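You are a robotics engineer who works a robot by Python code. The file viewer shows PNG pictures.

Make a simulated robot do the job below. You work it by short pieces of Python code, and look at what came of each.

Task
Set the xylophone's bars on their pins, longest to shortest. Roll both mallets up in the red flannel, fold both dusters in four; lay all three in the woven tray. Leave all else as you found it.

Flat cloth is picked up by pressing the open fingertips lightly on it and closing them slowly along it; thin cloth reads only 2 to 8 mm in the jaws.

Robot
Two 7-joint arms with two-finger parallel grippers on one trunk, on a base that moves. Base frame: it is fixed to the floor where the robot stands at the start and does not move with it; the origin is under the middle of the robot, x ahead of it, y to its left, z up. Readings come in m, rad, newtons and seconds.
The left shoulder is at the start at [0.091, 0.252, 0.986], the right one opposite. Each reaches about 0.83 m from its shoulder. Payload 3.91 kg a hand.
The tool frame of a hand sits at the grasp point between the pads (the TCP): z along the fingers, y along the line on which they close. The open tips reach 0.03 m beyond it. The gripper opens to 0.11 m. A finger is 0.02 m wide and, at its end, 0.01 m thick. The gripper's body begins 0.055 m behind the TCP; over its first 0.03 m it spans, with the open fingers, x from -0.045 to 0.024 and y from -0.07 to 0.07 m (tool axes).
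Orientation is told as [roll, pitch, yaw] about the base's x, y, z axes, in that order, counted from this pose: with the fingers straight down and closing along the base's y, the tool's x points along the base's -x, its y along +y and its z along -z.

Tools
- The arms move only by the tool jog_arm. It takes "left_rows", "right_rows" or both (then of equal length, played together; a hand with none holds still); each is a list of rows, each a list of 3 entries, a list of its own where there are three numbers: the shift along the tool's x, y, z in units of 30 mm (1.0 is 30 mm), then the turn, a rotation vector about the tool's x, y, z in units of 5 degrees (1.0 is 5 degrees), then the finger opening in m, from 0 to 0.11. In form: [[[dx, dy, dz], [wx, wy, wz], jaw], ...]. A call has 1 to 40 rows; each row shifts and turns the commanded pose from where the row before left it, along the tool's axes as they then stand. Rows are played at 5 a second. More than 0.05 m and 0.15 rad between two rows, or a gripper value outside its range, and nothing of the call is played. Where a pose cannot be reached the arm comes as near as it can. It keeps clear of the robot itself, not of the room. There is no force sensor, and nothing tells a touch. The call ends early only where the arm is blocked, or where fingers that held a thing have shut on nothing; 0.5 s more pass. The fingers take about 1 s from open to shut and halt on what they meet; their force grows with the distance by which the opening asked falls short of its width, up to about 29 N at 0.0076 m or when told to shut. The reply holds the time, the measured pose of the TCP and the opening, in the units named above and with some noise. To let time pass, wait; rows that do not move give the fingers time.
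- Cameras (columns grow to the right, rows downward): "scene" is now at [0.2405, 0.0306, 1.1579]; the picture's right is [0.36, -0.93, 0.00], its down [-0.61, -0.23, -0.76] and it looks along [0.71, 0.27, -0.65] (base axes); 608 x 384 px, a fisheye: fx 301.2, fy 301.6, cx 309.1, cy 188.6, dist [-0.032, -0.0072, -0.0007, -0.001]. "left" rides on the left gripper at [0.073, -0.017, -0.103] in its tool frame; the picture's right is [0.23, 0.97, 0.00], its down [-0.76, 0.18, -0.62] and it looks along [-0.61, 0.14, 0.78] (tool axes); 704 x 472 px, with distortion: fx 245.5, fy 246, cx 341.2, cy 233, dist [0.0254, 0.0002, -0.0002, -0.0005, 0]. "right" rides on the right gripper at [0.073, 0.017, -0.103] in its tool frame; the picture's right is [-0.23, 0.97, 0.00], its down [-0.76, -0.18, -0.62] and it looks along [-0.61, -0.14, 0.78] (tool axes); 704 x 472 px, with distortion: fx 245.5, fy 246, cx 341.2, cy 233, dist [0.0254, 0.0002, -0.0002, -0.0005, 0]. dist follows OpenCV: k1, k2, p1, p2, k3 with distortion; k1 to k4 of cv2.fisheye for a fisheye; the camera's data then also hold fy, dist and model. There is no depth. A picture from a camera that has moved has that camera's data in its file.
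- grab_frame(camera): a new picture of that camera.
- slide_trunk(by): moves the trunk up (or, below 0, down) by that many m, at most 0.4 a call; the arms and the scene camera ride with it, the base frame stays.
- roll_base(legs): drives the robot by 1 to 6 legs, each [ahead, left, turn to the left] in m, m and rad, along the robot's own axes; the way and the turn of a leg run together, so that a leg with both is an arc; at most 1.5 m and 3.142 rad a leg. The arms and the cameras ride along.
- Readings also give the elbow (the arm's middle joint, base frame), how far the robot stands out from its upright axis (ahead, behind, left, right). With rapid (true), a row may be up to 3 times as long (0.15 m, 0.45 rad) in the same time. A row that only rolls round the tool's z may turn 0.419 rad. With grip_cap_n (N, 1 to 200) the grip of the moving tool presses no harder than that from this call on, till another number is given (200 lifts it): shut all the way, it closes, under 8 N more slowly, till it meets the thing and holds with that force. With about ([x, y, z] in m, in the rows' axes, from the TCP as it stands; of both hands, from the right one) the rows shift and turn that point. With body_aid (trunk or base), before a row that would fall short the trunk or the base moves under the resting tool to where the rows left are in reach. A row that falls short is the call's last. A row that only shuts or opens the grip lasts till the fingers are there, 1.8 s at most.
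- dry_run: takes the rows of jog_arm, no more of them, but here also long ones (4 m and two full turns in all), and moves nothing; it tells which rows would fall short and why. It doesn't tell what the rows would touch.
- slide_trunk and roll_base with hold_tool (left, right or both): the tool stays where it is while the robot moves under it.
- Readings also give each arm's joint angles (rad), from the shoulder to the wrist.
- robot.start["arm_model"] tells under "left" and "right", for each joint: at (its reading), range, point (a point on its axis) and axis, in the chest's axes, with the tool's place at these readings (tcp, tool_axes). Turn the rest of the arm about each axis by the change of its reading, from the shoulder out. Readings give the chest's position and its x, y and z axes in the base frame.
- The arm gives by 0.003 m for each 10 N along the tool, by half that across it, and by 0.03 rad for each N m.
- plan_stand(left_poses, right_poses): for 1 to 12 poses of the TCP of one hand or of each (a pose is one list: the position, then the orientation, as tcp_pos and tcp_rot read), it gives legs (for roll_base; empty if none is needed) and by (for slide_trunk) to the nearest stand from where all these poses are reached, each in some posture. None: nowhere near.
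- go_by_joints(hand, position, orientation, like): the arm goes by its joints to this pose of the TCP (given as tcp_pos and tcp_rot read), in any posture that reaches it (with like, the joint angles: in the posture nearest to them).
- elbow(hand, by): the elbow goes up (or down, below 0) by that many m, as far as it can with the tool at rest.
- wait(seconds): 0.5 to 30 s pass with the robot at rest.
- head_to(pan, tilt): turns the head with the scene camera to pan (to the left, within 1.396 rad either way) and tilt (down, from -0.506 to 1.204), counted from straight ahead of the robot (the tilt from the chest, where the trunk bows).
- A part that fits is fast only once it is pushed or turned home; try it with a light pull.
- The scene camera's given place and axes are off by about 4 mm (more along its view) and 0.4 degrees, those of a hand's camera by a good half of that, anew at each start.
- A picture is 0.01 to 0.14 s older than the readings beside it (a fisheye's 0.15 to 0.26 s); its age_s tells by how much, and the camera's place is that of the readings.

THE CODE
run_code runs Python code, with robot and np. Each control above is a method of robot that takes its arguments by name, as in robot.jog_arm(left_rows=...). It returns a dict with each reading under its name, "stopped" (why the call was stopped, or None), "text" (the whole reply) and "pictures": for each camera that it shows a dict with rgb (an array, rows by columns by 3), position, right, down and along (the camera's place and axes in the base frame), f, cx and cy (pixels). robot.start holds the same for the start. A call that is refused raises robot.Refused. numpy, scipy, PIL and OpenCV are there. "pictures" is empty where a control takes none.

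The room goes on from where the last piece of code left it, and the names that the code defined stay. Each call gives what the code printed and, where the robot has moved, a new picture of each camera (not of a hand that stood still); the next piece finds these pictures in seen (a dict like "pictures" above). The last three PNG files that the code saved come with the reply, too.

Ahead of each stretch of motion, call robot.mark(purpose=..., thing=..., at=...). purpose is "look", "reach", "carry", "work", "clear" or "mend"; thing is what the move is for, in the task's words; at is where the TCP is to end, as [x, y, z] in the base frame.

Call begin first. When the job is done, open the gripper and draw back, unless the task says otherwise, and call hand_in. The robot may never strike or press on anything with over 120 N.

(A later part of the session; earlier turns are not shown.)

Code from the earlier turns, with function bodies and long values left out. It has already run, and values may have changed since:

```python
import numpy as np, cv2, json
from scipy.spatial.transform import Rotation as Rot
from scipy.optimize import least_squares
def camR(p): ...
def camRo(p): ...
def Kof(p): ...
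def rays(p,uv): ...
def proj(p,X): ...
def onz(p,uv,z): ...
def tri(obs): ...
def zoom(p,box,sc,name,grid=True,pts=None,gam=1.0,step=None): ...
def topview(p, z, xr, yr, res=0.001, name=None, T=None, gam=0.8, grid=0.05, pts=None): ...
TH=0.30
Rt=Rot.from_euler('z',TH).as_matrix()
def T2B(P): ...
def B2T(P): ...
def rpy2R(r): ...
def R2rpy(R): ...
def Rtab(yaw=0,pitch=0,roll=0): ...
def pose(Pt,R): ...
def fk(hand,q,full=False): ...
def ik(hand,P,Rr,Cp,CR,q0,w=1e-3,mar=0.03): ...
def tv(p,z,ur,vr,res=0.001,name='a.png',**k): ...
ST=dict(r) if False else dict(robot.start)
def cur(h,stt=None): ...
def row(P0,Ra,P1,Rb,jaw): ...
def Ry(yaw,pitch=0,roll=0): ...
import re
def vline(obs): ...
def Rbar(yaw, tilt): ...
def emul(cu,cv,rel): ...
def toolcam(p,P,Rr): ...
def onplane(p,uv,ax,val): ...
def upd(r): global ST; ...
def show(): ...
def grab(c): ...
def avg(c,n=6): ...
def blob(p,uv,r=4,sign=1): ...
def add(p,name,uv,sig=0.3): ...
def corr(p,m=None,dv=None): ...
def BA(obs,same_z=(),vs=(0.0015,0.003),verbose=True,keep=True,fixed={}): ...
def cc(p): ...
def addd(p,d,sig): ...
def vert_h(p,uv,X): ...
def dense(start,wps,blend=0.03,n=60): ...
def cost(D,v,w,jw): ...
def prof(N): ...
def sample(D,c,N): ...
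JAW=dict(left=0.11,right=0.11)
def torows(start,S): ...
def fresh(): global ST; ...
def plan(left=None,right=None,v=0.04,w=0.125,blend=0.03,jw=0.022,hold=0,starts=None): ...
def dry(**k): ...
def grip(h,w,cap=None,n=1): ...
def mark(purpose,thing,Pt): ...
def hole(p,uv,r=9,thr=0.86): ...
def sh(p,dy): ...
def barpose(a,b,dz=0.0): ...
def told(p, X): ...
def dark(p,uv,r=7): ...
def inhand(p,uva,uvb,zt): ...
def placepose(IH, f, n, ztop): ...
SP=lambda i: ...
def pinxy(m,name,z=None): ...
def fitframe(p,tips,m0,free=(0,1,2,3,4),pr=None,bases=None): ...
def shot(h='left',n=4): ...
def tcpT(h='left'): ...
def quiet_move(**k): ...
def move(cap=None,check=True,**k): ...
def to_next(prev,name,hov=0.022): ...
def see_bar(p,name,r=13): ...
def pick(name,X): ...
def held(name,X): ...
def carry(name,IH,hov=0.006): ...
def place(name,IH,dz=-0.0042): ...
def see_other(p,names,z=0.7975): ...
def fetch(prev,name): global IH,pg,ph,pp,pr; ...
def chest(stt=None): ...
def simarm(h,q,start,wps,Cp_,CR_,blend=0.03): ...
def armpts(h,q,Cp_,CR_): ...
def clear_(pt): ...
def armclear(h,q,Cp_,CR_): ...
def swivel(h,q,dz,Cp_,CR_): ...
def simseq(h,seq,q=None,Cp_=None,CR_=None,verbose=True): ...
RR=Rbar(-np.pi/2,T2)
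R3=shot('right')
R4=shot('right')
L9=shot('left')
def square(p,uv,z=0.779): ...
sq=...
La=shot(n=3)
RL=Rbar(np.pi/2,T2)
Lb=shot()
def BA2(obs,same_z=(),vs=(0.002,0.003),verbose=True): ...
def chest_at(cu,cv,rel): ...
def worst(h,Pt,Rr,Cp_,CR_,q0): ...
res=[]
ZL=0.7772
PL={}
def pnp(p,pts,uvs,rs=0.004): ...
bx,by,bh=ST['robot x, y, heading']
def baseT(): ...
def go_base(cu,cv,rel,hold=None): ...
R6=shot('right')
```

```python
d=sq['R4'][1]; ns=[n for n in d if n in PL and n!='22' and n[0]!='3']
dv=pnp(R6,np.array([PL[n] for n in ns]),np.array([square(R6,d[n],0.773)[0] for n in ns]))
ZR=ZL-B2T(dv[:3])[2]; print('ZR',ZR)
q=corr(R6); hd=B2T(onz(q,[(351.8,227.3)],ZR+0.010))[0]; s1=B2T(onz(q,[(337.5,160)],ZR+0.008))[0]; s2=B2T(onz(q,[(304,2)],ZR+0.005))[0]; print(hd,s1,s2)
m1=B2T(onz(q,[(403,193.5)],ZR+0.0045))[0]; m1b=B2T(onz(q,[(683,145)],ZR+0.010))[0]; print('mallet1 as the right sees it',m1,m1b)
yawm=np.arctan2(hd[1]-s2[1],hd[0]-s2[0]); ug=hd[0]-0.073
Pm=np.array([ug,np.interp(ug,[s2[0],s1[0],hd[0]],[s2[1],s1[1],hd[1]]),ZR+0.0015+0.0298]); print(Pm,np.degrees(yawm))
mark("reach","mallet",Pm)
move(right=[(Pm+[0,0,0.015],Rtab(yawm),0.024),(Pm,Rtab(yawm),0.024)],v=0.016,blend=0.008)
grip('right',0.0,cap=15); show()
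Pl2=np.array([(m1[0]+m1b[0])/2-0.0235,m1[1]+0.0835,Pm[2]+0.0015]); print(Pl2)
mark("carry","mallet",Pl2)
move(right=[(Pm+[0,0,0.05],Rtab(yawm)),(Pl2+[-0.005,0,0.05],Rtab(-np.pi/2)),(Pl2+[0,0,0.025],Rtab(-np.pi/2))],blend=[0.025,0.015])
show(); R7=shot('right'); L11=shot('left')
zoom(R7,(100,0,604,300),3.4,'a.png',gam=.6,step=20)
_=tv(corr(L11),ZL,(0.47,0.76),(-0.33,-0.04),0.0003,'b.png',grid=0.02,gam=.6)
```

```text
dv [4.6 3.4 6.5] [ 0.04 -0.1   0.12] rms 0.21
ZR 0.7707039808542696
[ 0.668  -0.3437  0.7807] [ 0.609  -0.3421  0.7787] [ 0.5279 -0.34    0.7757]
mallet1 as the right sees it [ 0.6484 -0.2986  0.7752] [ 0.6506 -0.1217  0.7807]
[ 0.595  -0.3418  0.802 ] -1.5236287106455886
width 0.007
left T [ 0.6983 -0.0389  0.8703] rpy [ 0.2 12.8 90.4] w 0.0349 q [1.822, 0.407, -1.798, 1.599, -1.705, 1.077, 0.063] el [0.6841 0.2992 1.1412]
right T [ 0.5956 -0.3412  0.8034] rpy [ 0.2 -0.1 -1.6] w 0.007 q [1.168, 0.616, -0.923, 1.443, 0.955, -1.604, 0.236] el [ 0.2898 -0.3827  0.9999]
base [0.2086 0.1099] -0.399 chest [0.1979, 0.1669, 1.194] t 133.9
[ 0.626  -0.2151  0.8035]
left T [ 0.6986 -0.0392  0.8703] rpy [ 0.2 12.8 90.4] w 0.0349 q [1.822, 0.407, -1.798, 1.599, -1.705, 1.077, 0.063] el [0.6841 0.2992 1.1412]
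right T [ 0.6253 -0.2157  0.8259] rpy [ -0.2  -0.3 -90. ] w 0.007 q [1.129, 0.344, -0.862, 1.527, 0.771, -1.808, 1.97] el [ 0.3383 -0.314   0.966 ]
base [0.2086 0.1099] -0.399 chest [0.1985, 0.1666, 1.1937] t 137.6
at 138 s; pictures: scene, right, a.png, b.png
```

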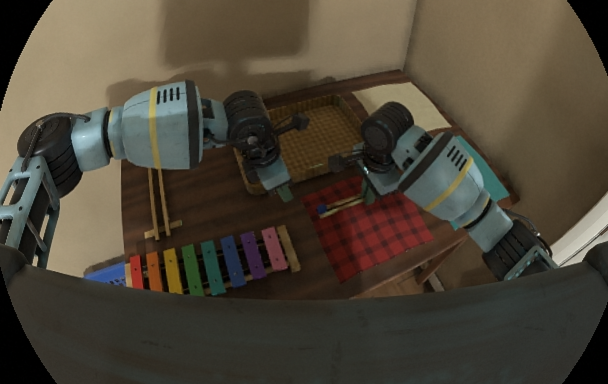

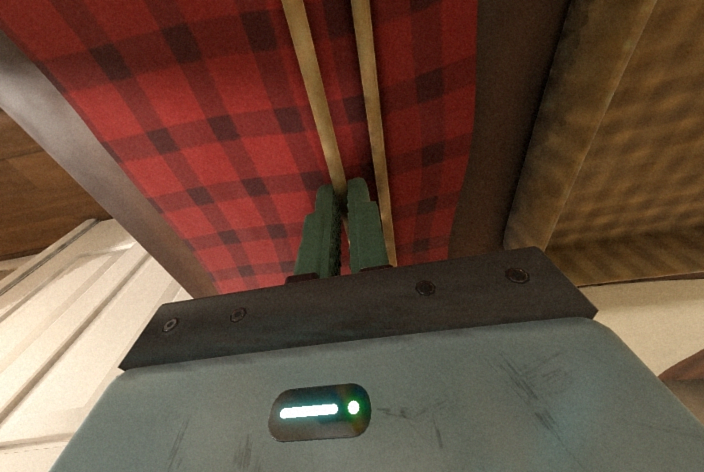

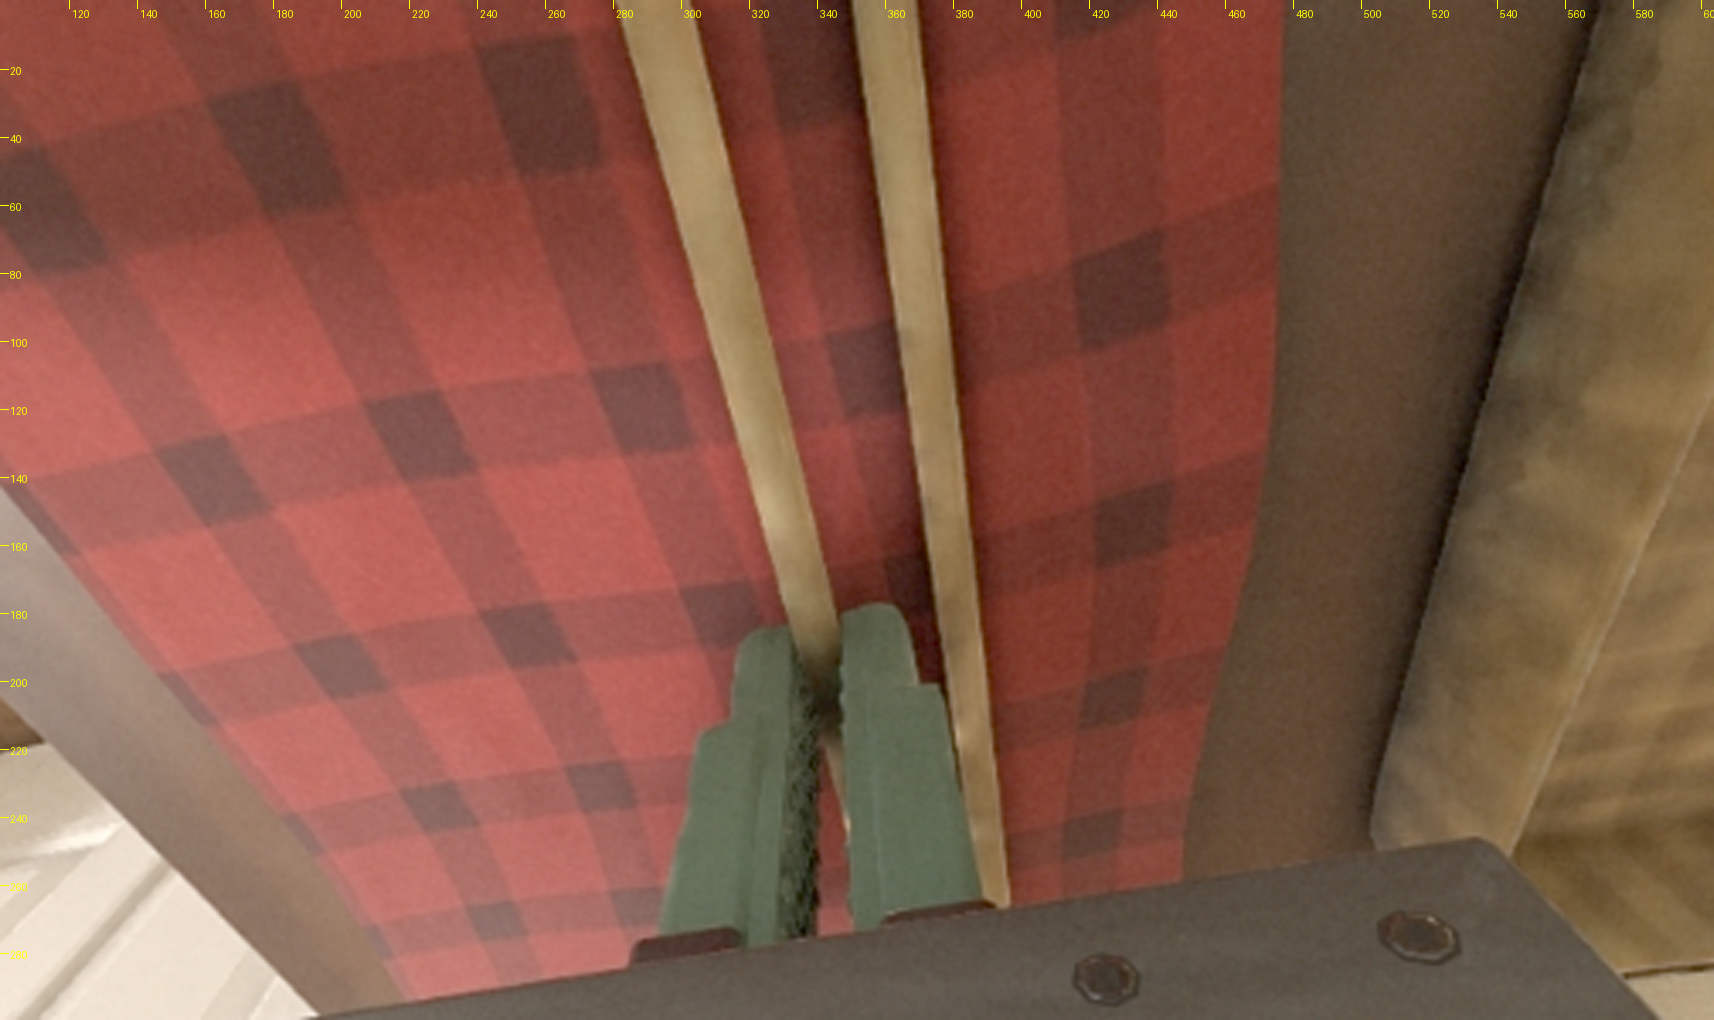

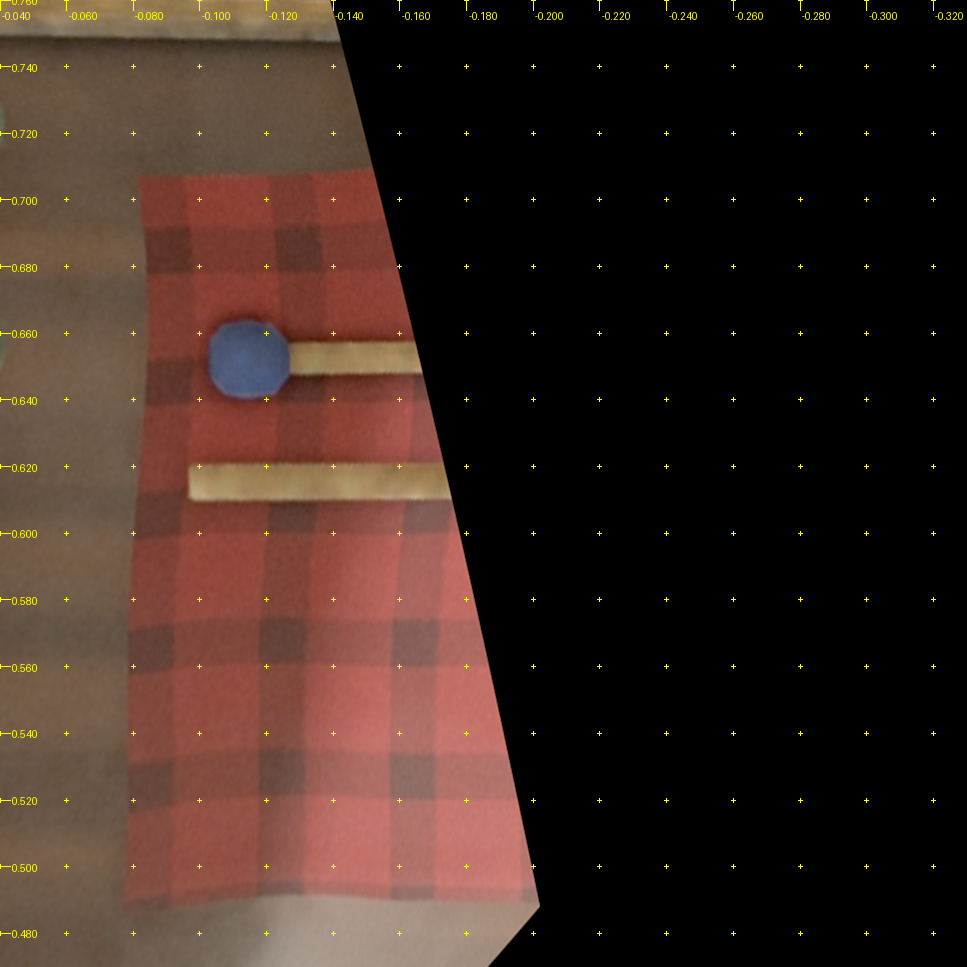

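```python
show()
p=shot('right',3)
zoom(p,(0,0,704,472),1.5,'a.png')
s=avg('scene',3)
zoom(s,(0,0,608,384),2,'b.png')
```

```text
left T [ 0.6986 -0.0392  0.8703] rpy [ 0.2 12.8 90.4] w 0.0349 q [1.822, 0.407, -1.798, 1.599, -1.705, 1.077, 0.063] el [0.6841 0.2992 1.1412]
right T [ 0.6253 -0.2157  0.8259] rpy [ -0.2  -0.3 -90. ] w 0.007 q [1.129, 0.344, -0.862, 1.527, 0.771, -1.808, 1.97] el [ 0.3383 -0.314   0.966 ]
base [0.2086 0.1099] -0.399 chest [0.1985, 0.1666, 1.1937] t 137.6
at 138 s; pictures: a.png, b.png
```

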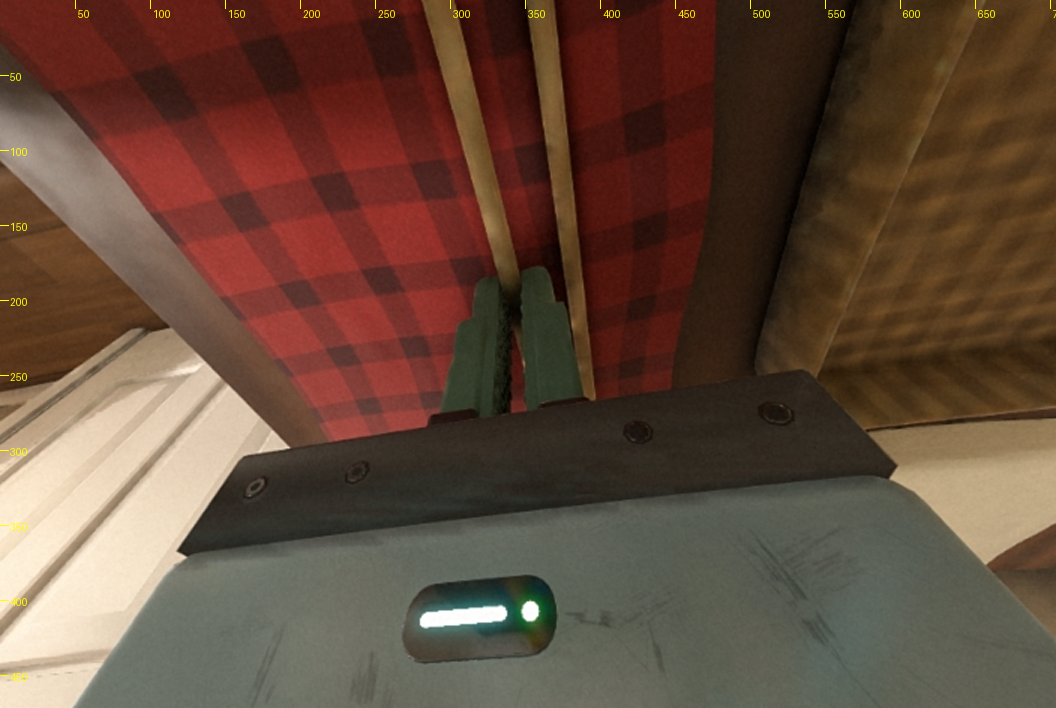

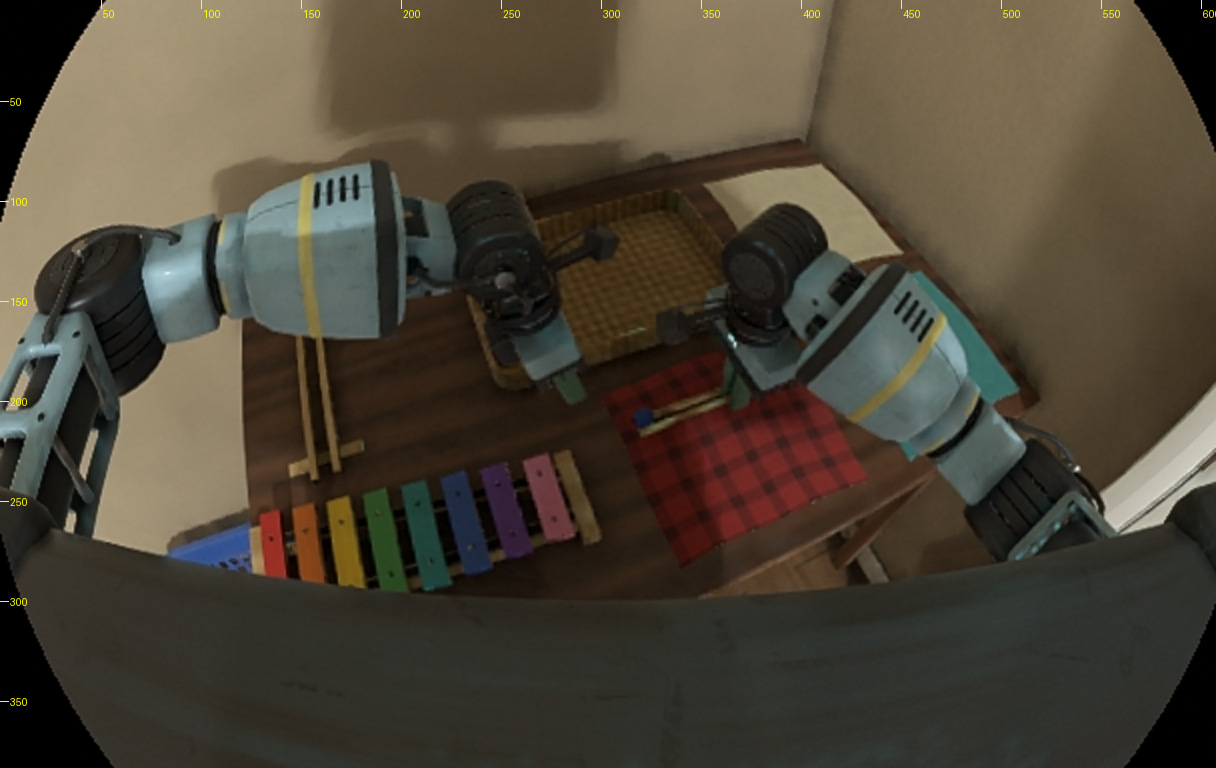

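```python
Rm=Rtab(-np.pi/2)
Pl2=np.array([0.626,-0.2151,0.804])
mark('carry','mallet',Pl2)
move(right=[(Pl2,Rm)],v=0.02)
show()
mark('clear','mallet',Pl2+[0,0,0.03])
grip('right',0.015)
move(right=[(Pl2+[0,0,0.03],Rm,0.015)],v=0.025)
show()
p=shot('right',3)
zoom(p,(0,0,704,472),1.5,'a.png')
s=avg('scene',3)
zoom(s,(270,130,470,300),5,'b.png')
```

```text
left T [ 0.6984 -0.0391  0.8703] rpy [ 0.2 12.8 90.4] w 0.0349 q [1.822, 0.407, -1.798, 1.599, -1.705, 1.077, 0.063] el [0.6841 0.2992 1.1412]
right T [ 0.6267 -0.2156  0.8045] rpy [  0.    0.2 -90. ] w 0.007 q [1.107, 0.337, -0.869, 1.482, 0.752, -1.752, 1.946] el [ 0.3344 -0.3098  0.9601]
base [0.2086 0.1099] -0.399 chest [0.1983, 0.1666, 1.1937] t 138.4
width 0.015
left T [ 0.6985 -0.0392  0.8702] rpy [ 0.2 12.8 90.4] w 0.0349 q [1.822, 0.407, -1.798, 1.599, -1.705, 1.077, 0.063] el [0.6841 0.2992 1.1412]
right T [ 0.6256 -0.2153  0.8335] rpy [  0.1   0.1 -90.1] w 0.015 q [1.129, 0.342, -0.843, 1.541, 0.775, -1.824, 1.97] el [ 0.3382 -0.3139  0.967 ]
base [0.2086 0.1099] -0.399 chest [0.1983, 0.1665, 1.1937] t 140.0
at 140 s; pictures: scene, right, a.png, b.png
```

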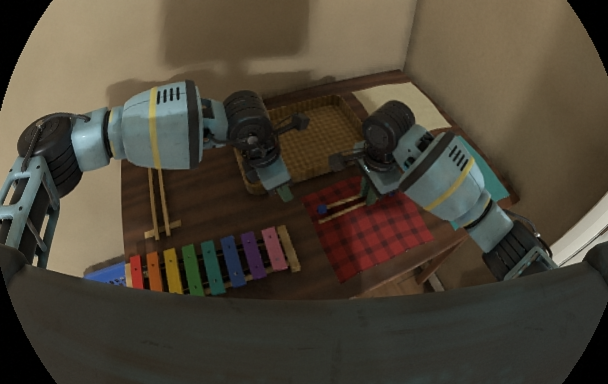

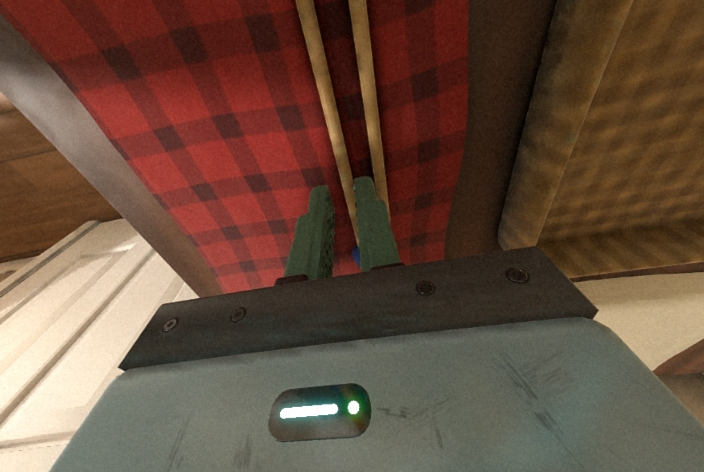

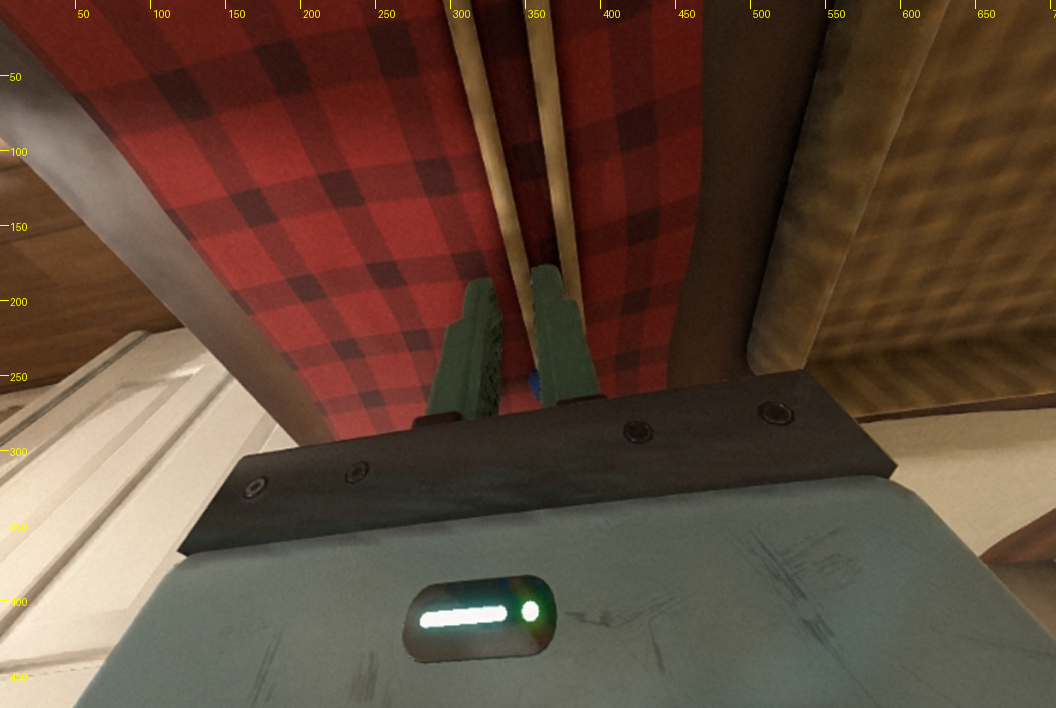

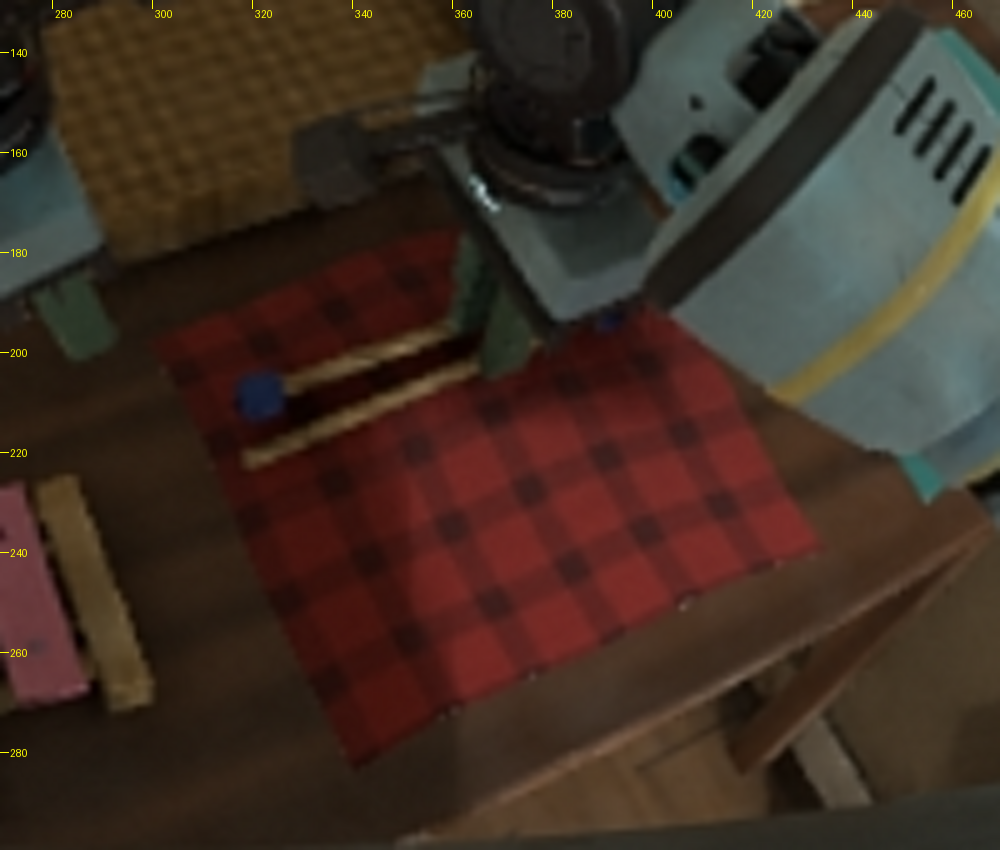

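```python
TIP=0.0298
def RT(R): return Rt.T@R   # base-frame R -> table frame
def tcp_of(tip,R): return np.asarray(tip,float)-RT(R)[:,2]*TIP
def tip_of(h):
    P,R=cur(h); return B2T(P+R[:,2]*TIP)
print(RT(RL).round(2),RT(RR).round(2))
aL=tcp_of([0.690,-0.110,ZL+0.025],RL); aR=tcp_of([0.686,-0.286,ZR+0.025],RR)
print(aL,aR)
print(dry(left=[(aL,RL,0.026)],right=[(aR,RR,0.026)]))
```

```text
[[-0.   -1.   -0.  ]
 [-0.97  0.   -0.22]
 [ 0.22  0.   -0.97]] [[-0.    1.   -0.  ]
 [ 0.97  0.    0.22]
 [ 0.22  0.   -0.97]]
[ 0.69   -0.1033  0.8312] [ 0.686  -0.2927  0.8247]
5 rows: every row is in reach
every row is in reach
at 140 s; pictures: scene
```

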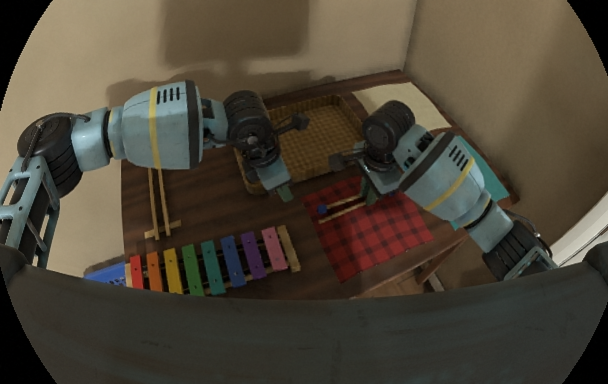

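```python
aL=tcp_of([0.690,-0.110,ZL+0.028],RL); aR=tcp_of([0.686,-0.286,ZR+0.028],RR)
_=simseq('right',[(aR,RR),(aR-[0,0,0.03],RR),(aR+[-0.04,0,0.02],RR),(aR+[-0.09,0,-0.01],RR),(aR+[-0.18,0,0.0],RR),(aR+[-0.18,0,-0.03],RR),(aR+[-0.08,0,0.08],RR),(aR+[0.04,0,0.0],RR)])
_=simseq('left',[(aL,RL),(aL-[0,0,0.03],RL),(aL+[-0.04,0,0.02],RL),(aL+[-0.09,0,-0.01],RL),(aL+[-0.18,0,0.0],RL),(aL+[-0.18,0,-0.03],RL),(aL+[-0.08,0,0.08],RL),(aL+[0.04,0,0.0],RL)])
```

```text
r [ 0.686 -0.293  0.828] q [ 1.29  0.29 -0.72  1.01  0.95 -1.66  1.59] el [ 0.38 -0.31  1.01] clear 0.157 err 0.000
r [ 0.686 -0.293  0.798] q [ 1.27  0.26 -0.74  0.93  0.93 -1.59  1.54] el [ 0.38 -0.31  1.  ] clear 0.169 err 0.000
r [ 0.646 -0.293  0.848] q [ 1.2   0.4  -0.69  1.28  0.99 -1.76  1.69] el [ 0.34 -0.34  0.99] clear 0.135 err 0.000
r [ 0.596 -0.293  0.818] q [ 1.05  0.5  -0.67  1.47  1.   -1.73  1.73] el [ 0.29 -0.35  0.97] clear 0.118 err 0.000
r [ 0.506 -0.293  0.828] q [ 0.83  0.71 -0.57  1.84  1.07 -1.75  1.84] el [ 0.21 -0.38  0.96] clear 0.089 err 0.000
r [ 0.506 -0.293  0.798] q [ 0.8   0.69 -0.6   1.78  1.03 -1.68  1.8 ] el [ 0.2  -0.37  0.95] clear 0.089 err 0.000
r [ 0.606 -0.293  0.908] q [ 1.18  0.51 -0.62  1.55  1.08 -1.91  1.83] el [ 0.31 -0.36  1.  ] clear 0.095 err 0.000
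r [ 0.726 -0.293  0.828] q [ 1.44  0.15 -0.76  0.64  0.94 -1.57  1.46] el [ 0.42 -0.28  1.04] clear 0.107 err 0.000
l [ 0.69  -0.103  0.834] q [ 1.75  0.2  -1.8   1.35 -1.71  1.04  0.03] el [0.67 0.23 1.11] clear 0.335 err 0.000
l [ 0.69  -0.103  0.804] q [ 1.7   0.18 -1.82  1.29 -1.73  1.    0.  ] el [0.66 0.23 1.1 ] clear 0.345 err 0.000
l [ 0.65  -0.103  0.854] q [ 1.79  0.21 -1.81  1.51 -1.76  1.07  0.19] el [0.67 0.23 1.13] clear 0.345 err 0.000
l [ 0.6   -0.103  0.824] q [ 1.74  0.17 -1.86  1.59 -1.87  1.05  0.35] el [0.66 0.22 1.11] clear 0.357 err 0.000
l [ 0.51  -0.103  0.834] q [ 1.73  0.09 -1.87  1.79 -2.    1.13  0.65] el [0.65 0.2  1.11] clear 0.364 err 0.000
l [ 0.51  -0.103  0.804] q [ 1.68  0.07 -1.91  1.73 -2.05  1.09  0.64] el [0.65 0.2  1.09] clear 0.374 err 0.000
l [ 0.61  -0.103  0.914] q [ 1.88  0.22 -1.75  1.69 -1.73  1.17  0.34] el [0.67 0.24 1.16] clear 0.352 err 0.000
l [ 0.73  -0.103  0.834] q [ 1.73  0.18 -1.76  1.19 -1.65  1.06 -0.14] el [0.66 0.23 1.11] clear 0.305 err 0.000
at 140 s; pictures: none, as the robot has not moved
```

```python
mark('reach','red flannel',aR)
move(left=[(aL,RL,0.026)],right=[(aR,RR,0.026)],v=0.035)
show()
pl=shot('left',4); pr=shot('right',4)
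_=tv(corr(pl),ZL,(0.58,0.76),(-0.20,-0.04),0.0002,'a.png',gam=0.7)
_=tv(corr(pr),ZR,(0.58,0.76),(-0.35,-0.19),0.0002,'b.png',gam=0.7)
```

```text
left T [ 0.6899 -0.1031  0.8345] rpy [-0.1 12.9 89.8] w 0.0259 q [1.744, 0.197, -1.794, 1.347, -1.719, 1.049, 0.024] el [0.6674 0.2319 1.1141]
right T [ 0.6857 -0.2925  0.828 ] rpy [  0.1  12.8 -89.9] w 0.0253 q [1.285, 0.286, -0.712, 1.014, 0.932, -1.669, 1.587] el [ 0.3772 -0.3134  1.0052]
base [0.2086 0.1099] -0.399 chest [0.1984, 0.1666, 1.1937] t 141.5
at 141 s; pictures: scene, right, left, a.png, b.png
```

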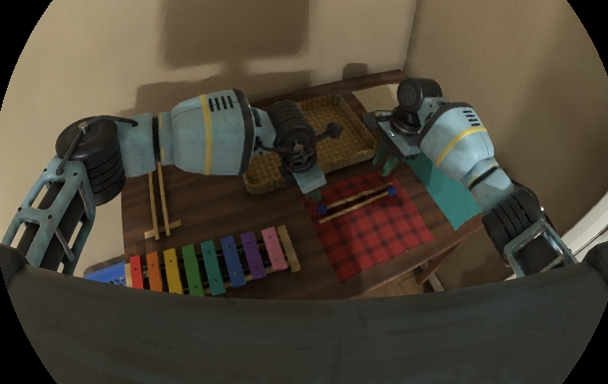

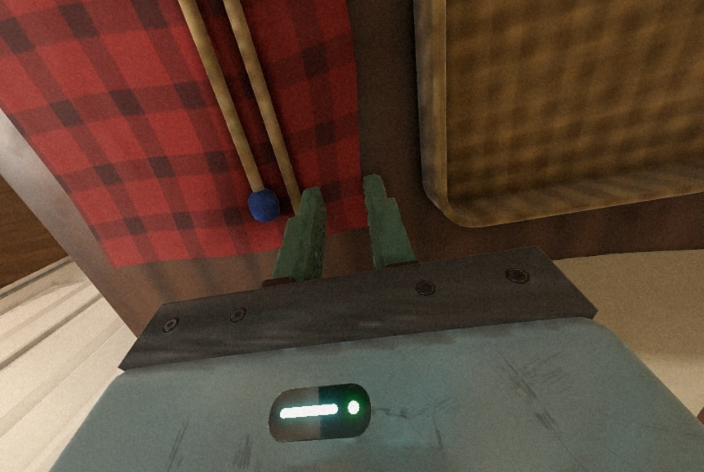

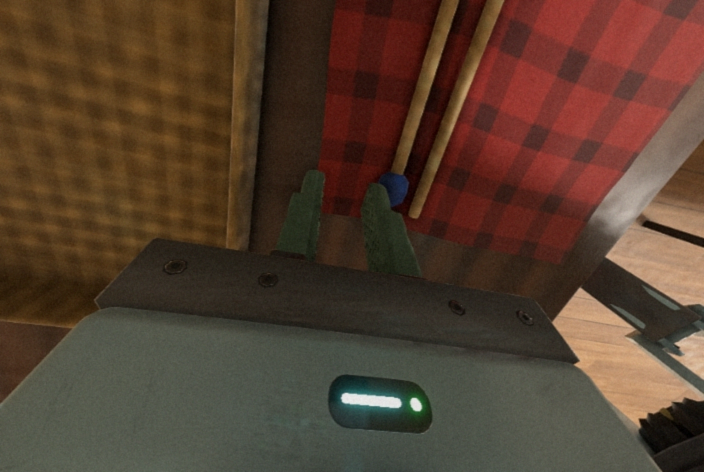

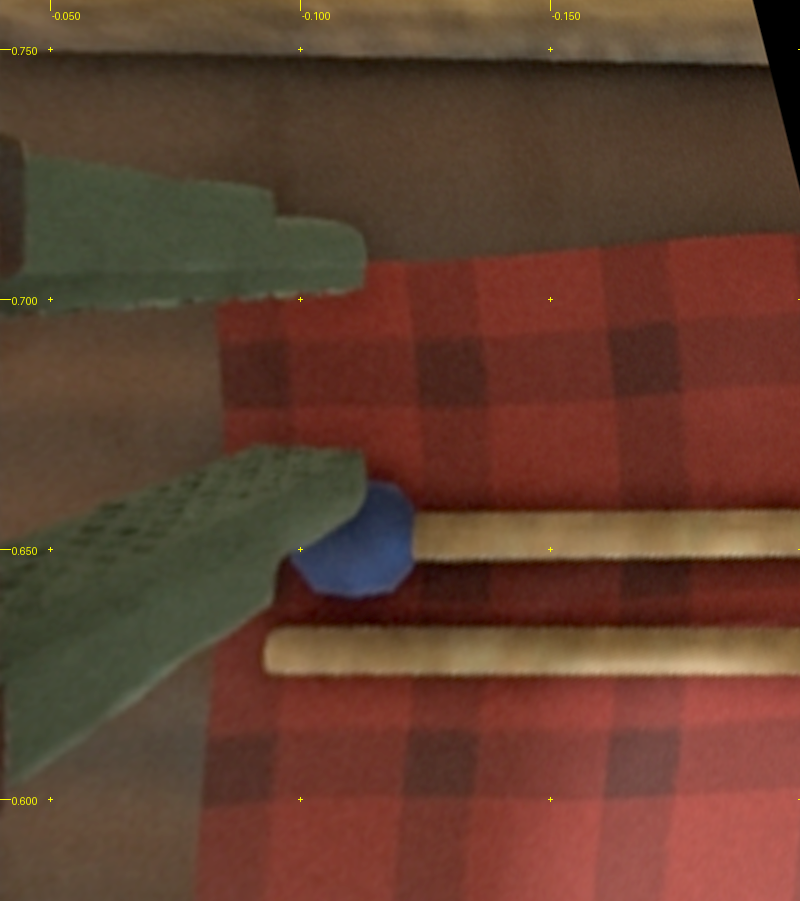

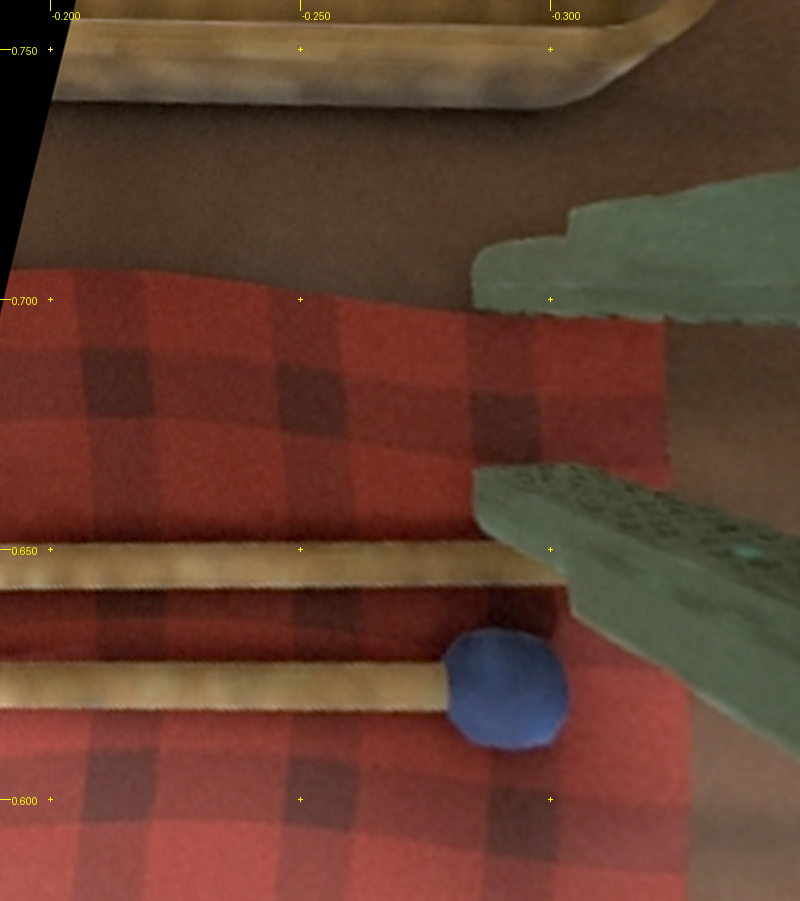

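```python
gL=tcp_of([0.691,-0.110,ZL-0.001],RL); gR=tcp_of([0.682,-0.286,ZR-0.001],RR)
mark('reach','red flannel',gR)
move(left=[(gL,RL,0.026)],right=[(gR,RR,0.026)],v=0.015)
show(); print(gL,gR)
pl=shot('left',4); pr=shot('right',4)
zoom(pl,(270,120,450,260),5,'a.png',gam=0.7); zoom(pr,(250,120,430,260),5,'b.png',gam=0.7)
```

```text
left T [ 0.691  -0.1035  0.8093] rpy [ 0.  13.5 90.4] w 0.0259 q [1.693, 0.182, -1.806, 1.292, -1.738, 1.004, 0.005] el [0.6612 0.2289 1.098 ]
right T [ 0.6829 -0.2926  0.8031] rpy [  0.3  12.8 -89.8] w 0.025 q [1.267, 0.281, -0.745, 0.962, 0.941, -1.6, 1.559] el [ 0.3753 -0.3096  1.001 ]
base [0.2086 0.1098] -0.399 chest [0.1972, 0.1668, 1.1944] t 142.5
[ 0.691  -0.1033  0.8052] [ 0.682  -0.2927  0.7987]
at 143 s; pictures: scene, right, left, a.png, b.png
```

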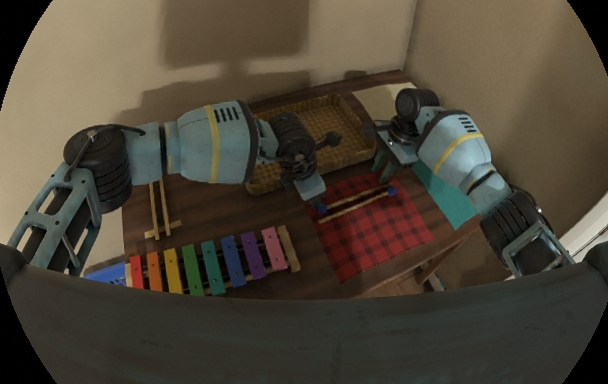

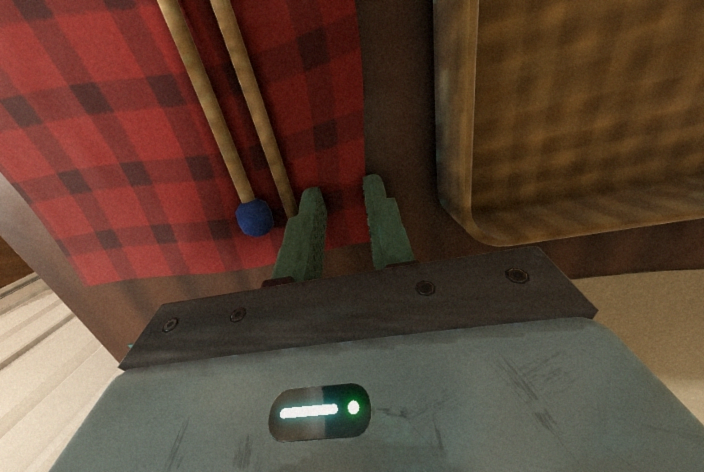

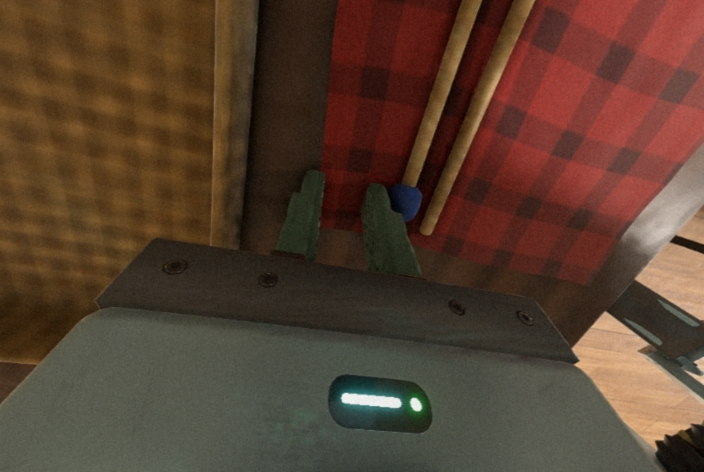

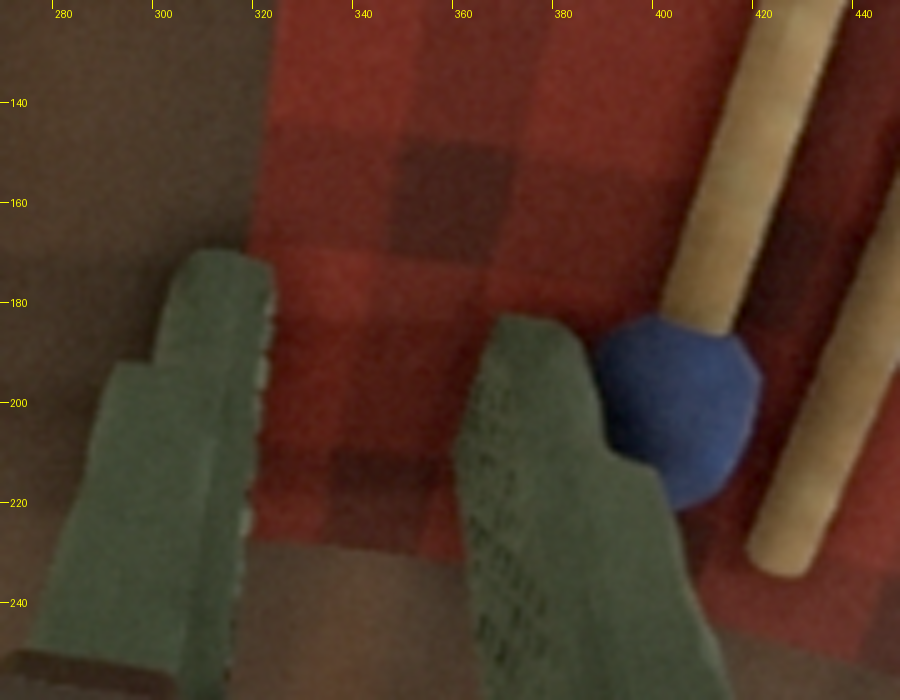

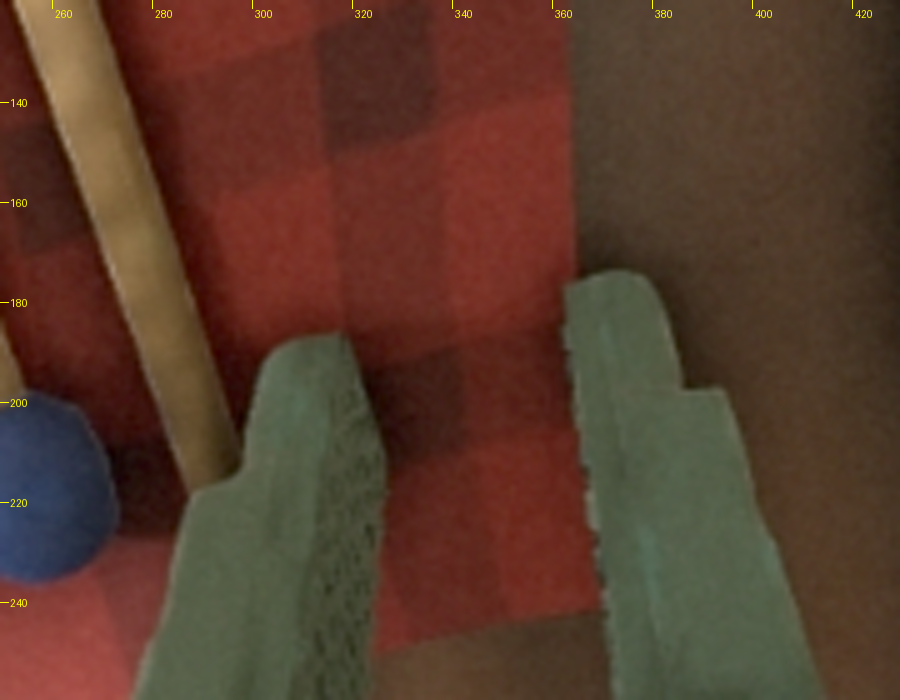

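```python
def rowsT(h,dT,jaws):
    # shift dT (table frame, total) spread over the rows, with the given openings
    R=cur(h)[1]; d=R.T@(Rt@np.asarray(dT,float))/0.03/len(jaws)
    return [[[float(x) for x in d],[0,0,0],float(j)] for j in jaws]
def jog(cap=None,**k):
    kk={h+'_rows':r for h,r in k.items()}
    if cap is not None: kk['grip_cap_n']=cap
    r=upd(robot.jog_arm(**kk))
    for h,x in k.items(): JAW[h]=x[-1][2]
    ex=[l for l in r['text'].split('\n') if not re.match(r'(time|left_|right_|trunk|robot x|stands|chest|head|left joints allow|right joints allow)',l)]
    if ex: print('NOTE',ex)
    return r
mark('work','red flannel',gR+[0,0,0.004])
r=jog(left=rowsT('left',[0,0,0.002],[0.022]),right=rowsT('right',[0,0,0.002],[0.022]))
show()
pl=shot('left',4); pr=shot('right',4)
zoom(pl,(270,120,450,260),5,'a.png',gam=0.7); zoom(pr,(250,120,430,260),5,'b.png',gam=0.7)
```

```text
left T [ 0.6903 -0.1041  0.8093] rpy [-0.1 13.1 90.3] w 0.0211 q [1.696, 0.178, -1.808, 1.293, -1.742, 1.011, 0.01] el [0.6621 0.2277 1.099 ]
right T [ 0.6822 -0.2925  0.8031] rpy [ -0.2  12.9 -89.9] w 0.0211 q [1.271, 0.281, -0.747, 0.96, 0.942, -1.609, 1.56] el [ 0.3762 -0.3099  1.0009]
base [0.2086 0.1099] -0.399 chest [0.1977, 0.1667, 1.1939] t 143.3
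at 143 s; pictures: scene, right, left, a.png, b.png
```

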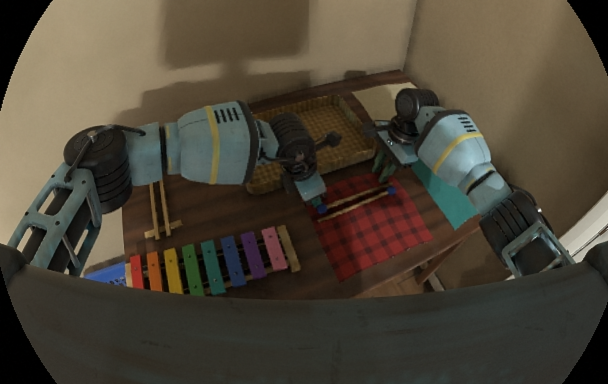

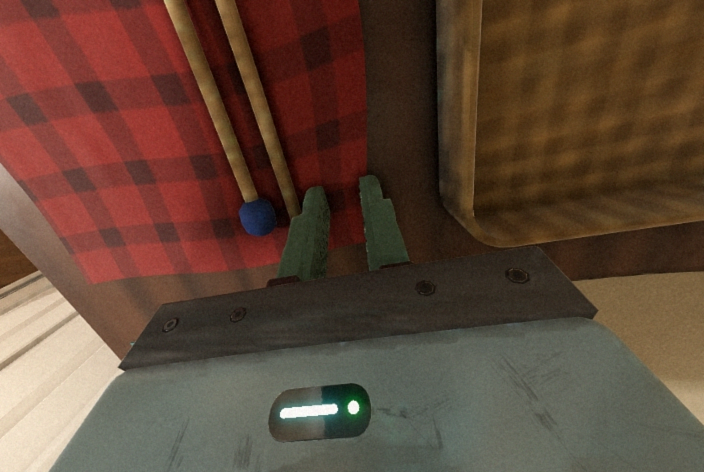

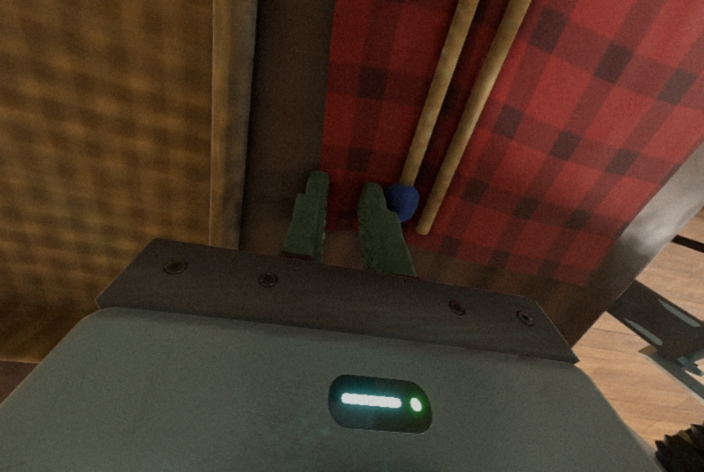

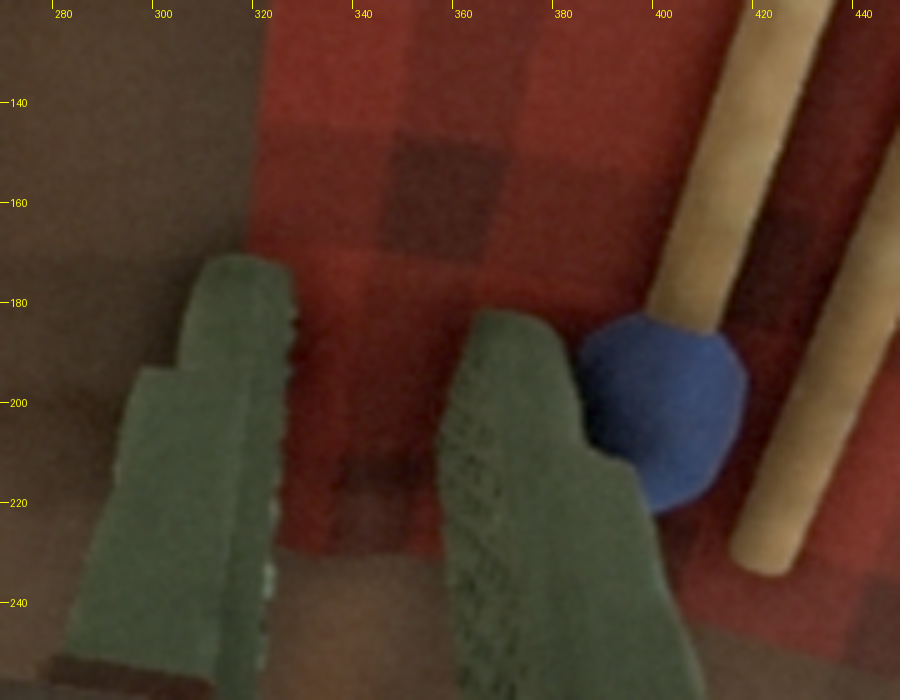

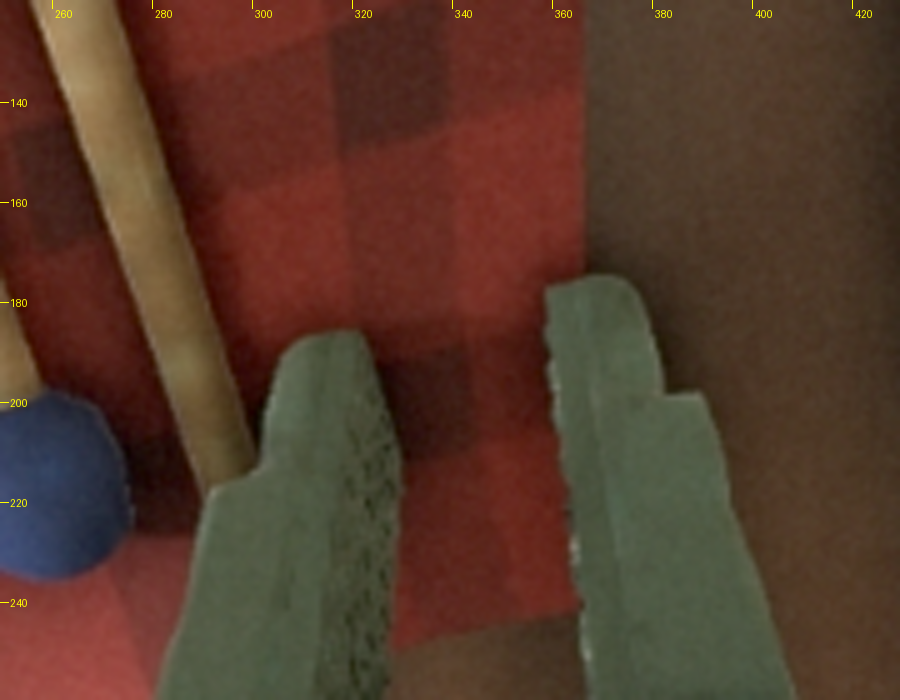

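```python
js=[0.017,0.013,0.009,0.005,0.0,0.0]
r=jog(left=rowsT('left',[0,0,0],js),right=rowsT('right',[0,0,0],js),cap=20)
show()
pl=shot('left',4); pr=shot('right',4)
zoom(pl,(270,120,450,260),5,'a.png',gam=0.7); zoom(pr,(250,120,430,260),5,'b.png',gam=0.7)
```

```text
left T [ 0.6911 -0.104   0.8094] rpy [ 0.3 13.4 90.4] w 0.0016 q [1.693, 0.182, -1.803, 1.29, -1.733, 1.007, -0.002] el [0.6612 0.2288 1.098 ]
right T [ 0.6825 -0.292   0.803 ] rpy [ -0.1  13.3 -90. ] w 0.0016 q [1.269, 0.281, -0.742, 0.96, 0.948, -1.607, 1.559] el [ 0.3762 -0.3099  1.0009]
base [0.2086 0.1099] -0.399 chest [0.1978, 0.1671, 1.1941] t 146.0
at 146 s; pictures: scene, right, left, a.png, b.png
```

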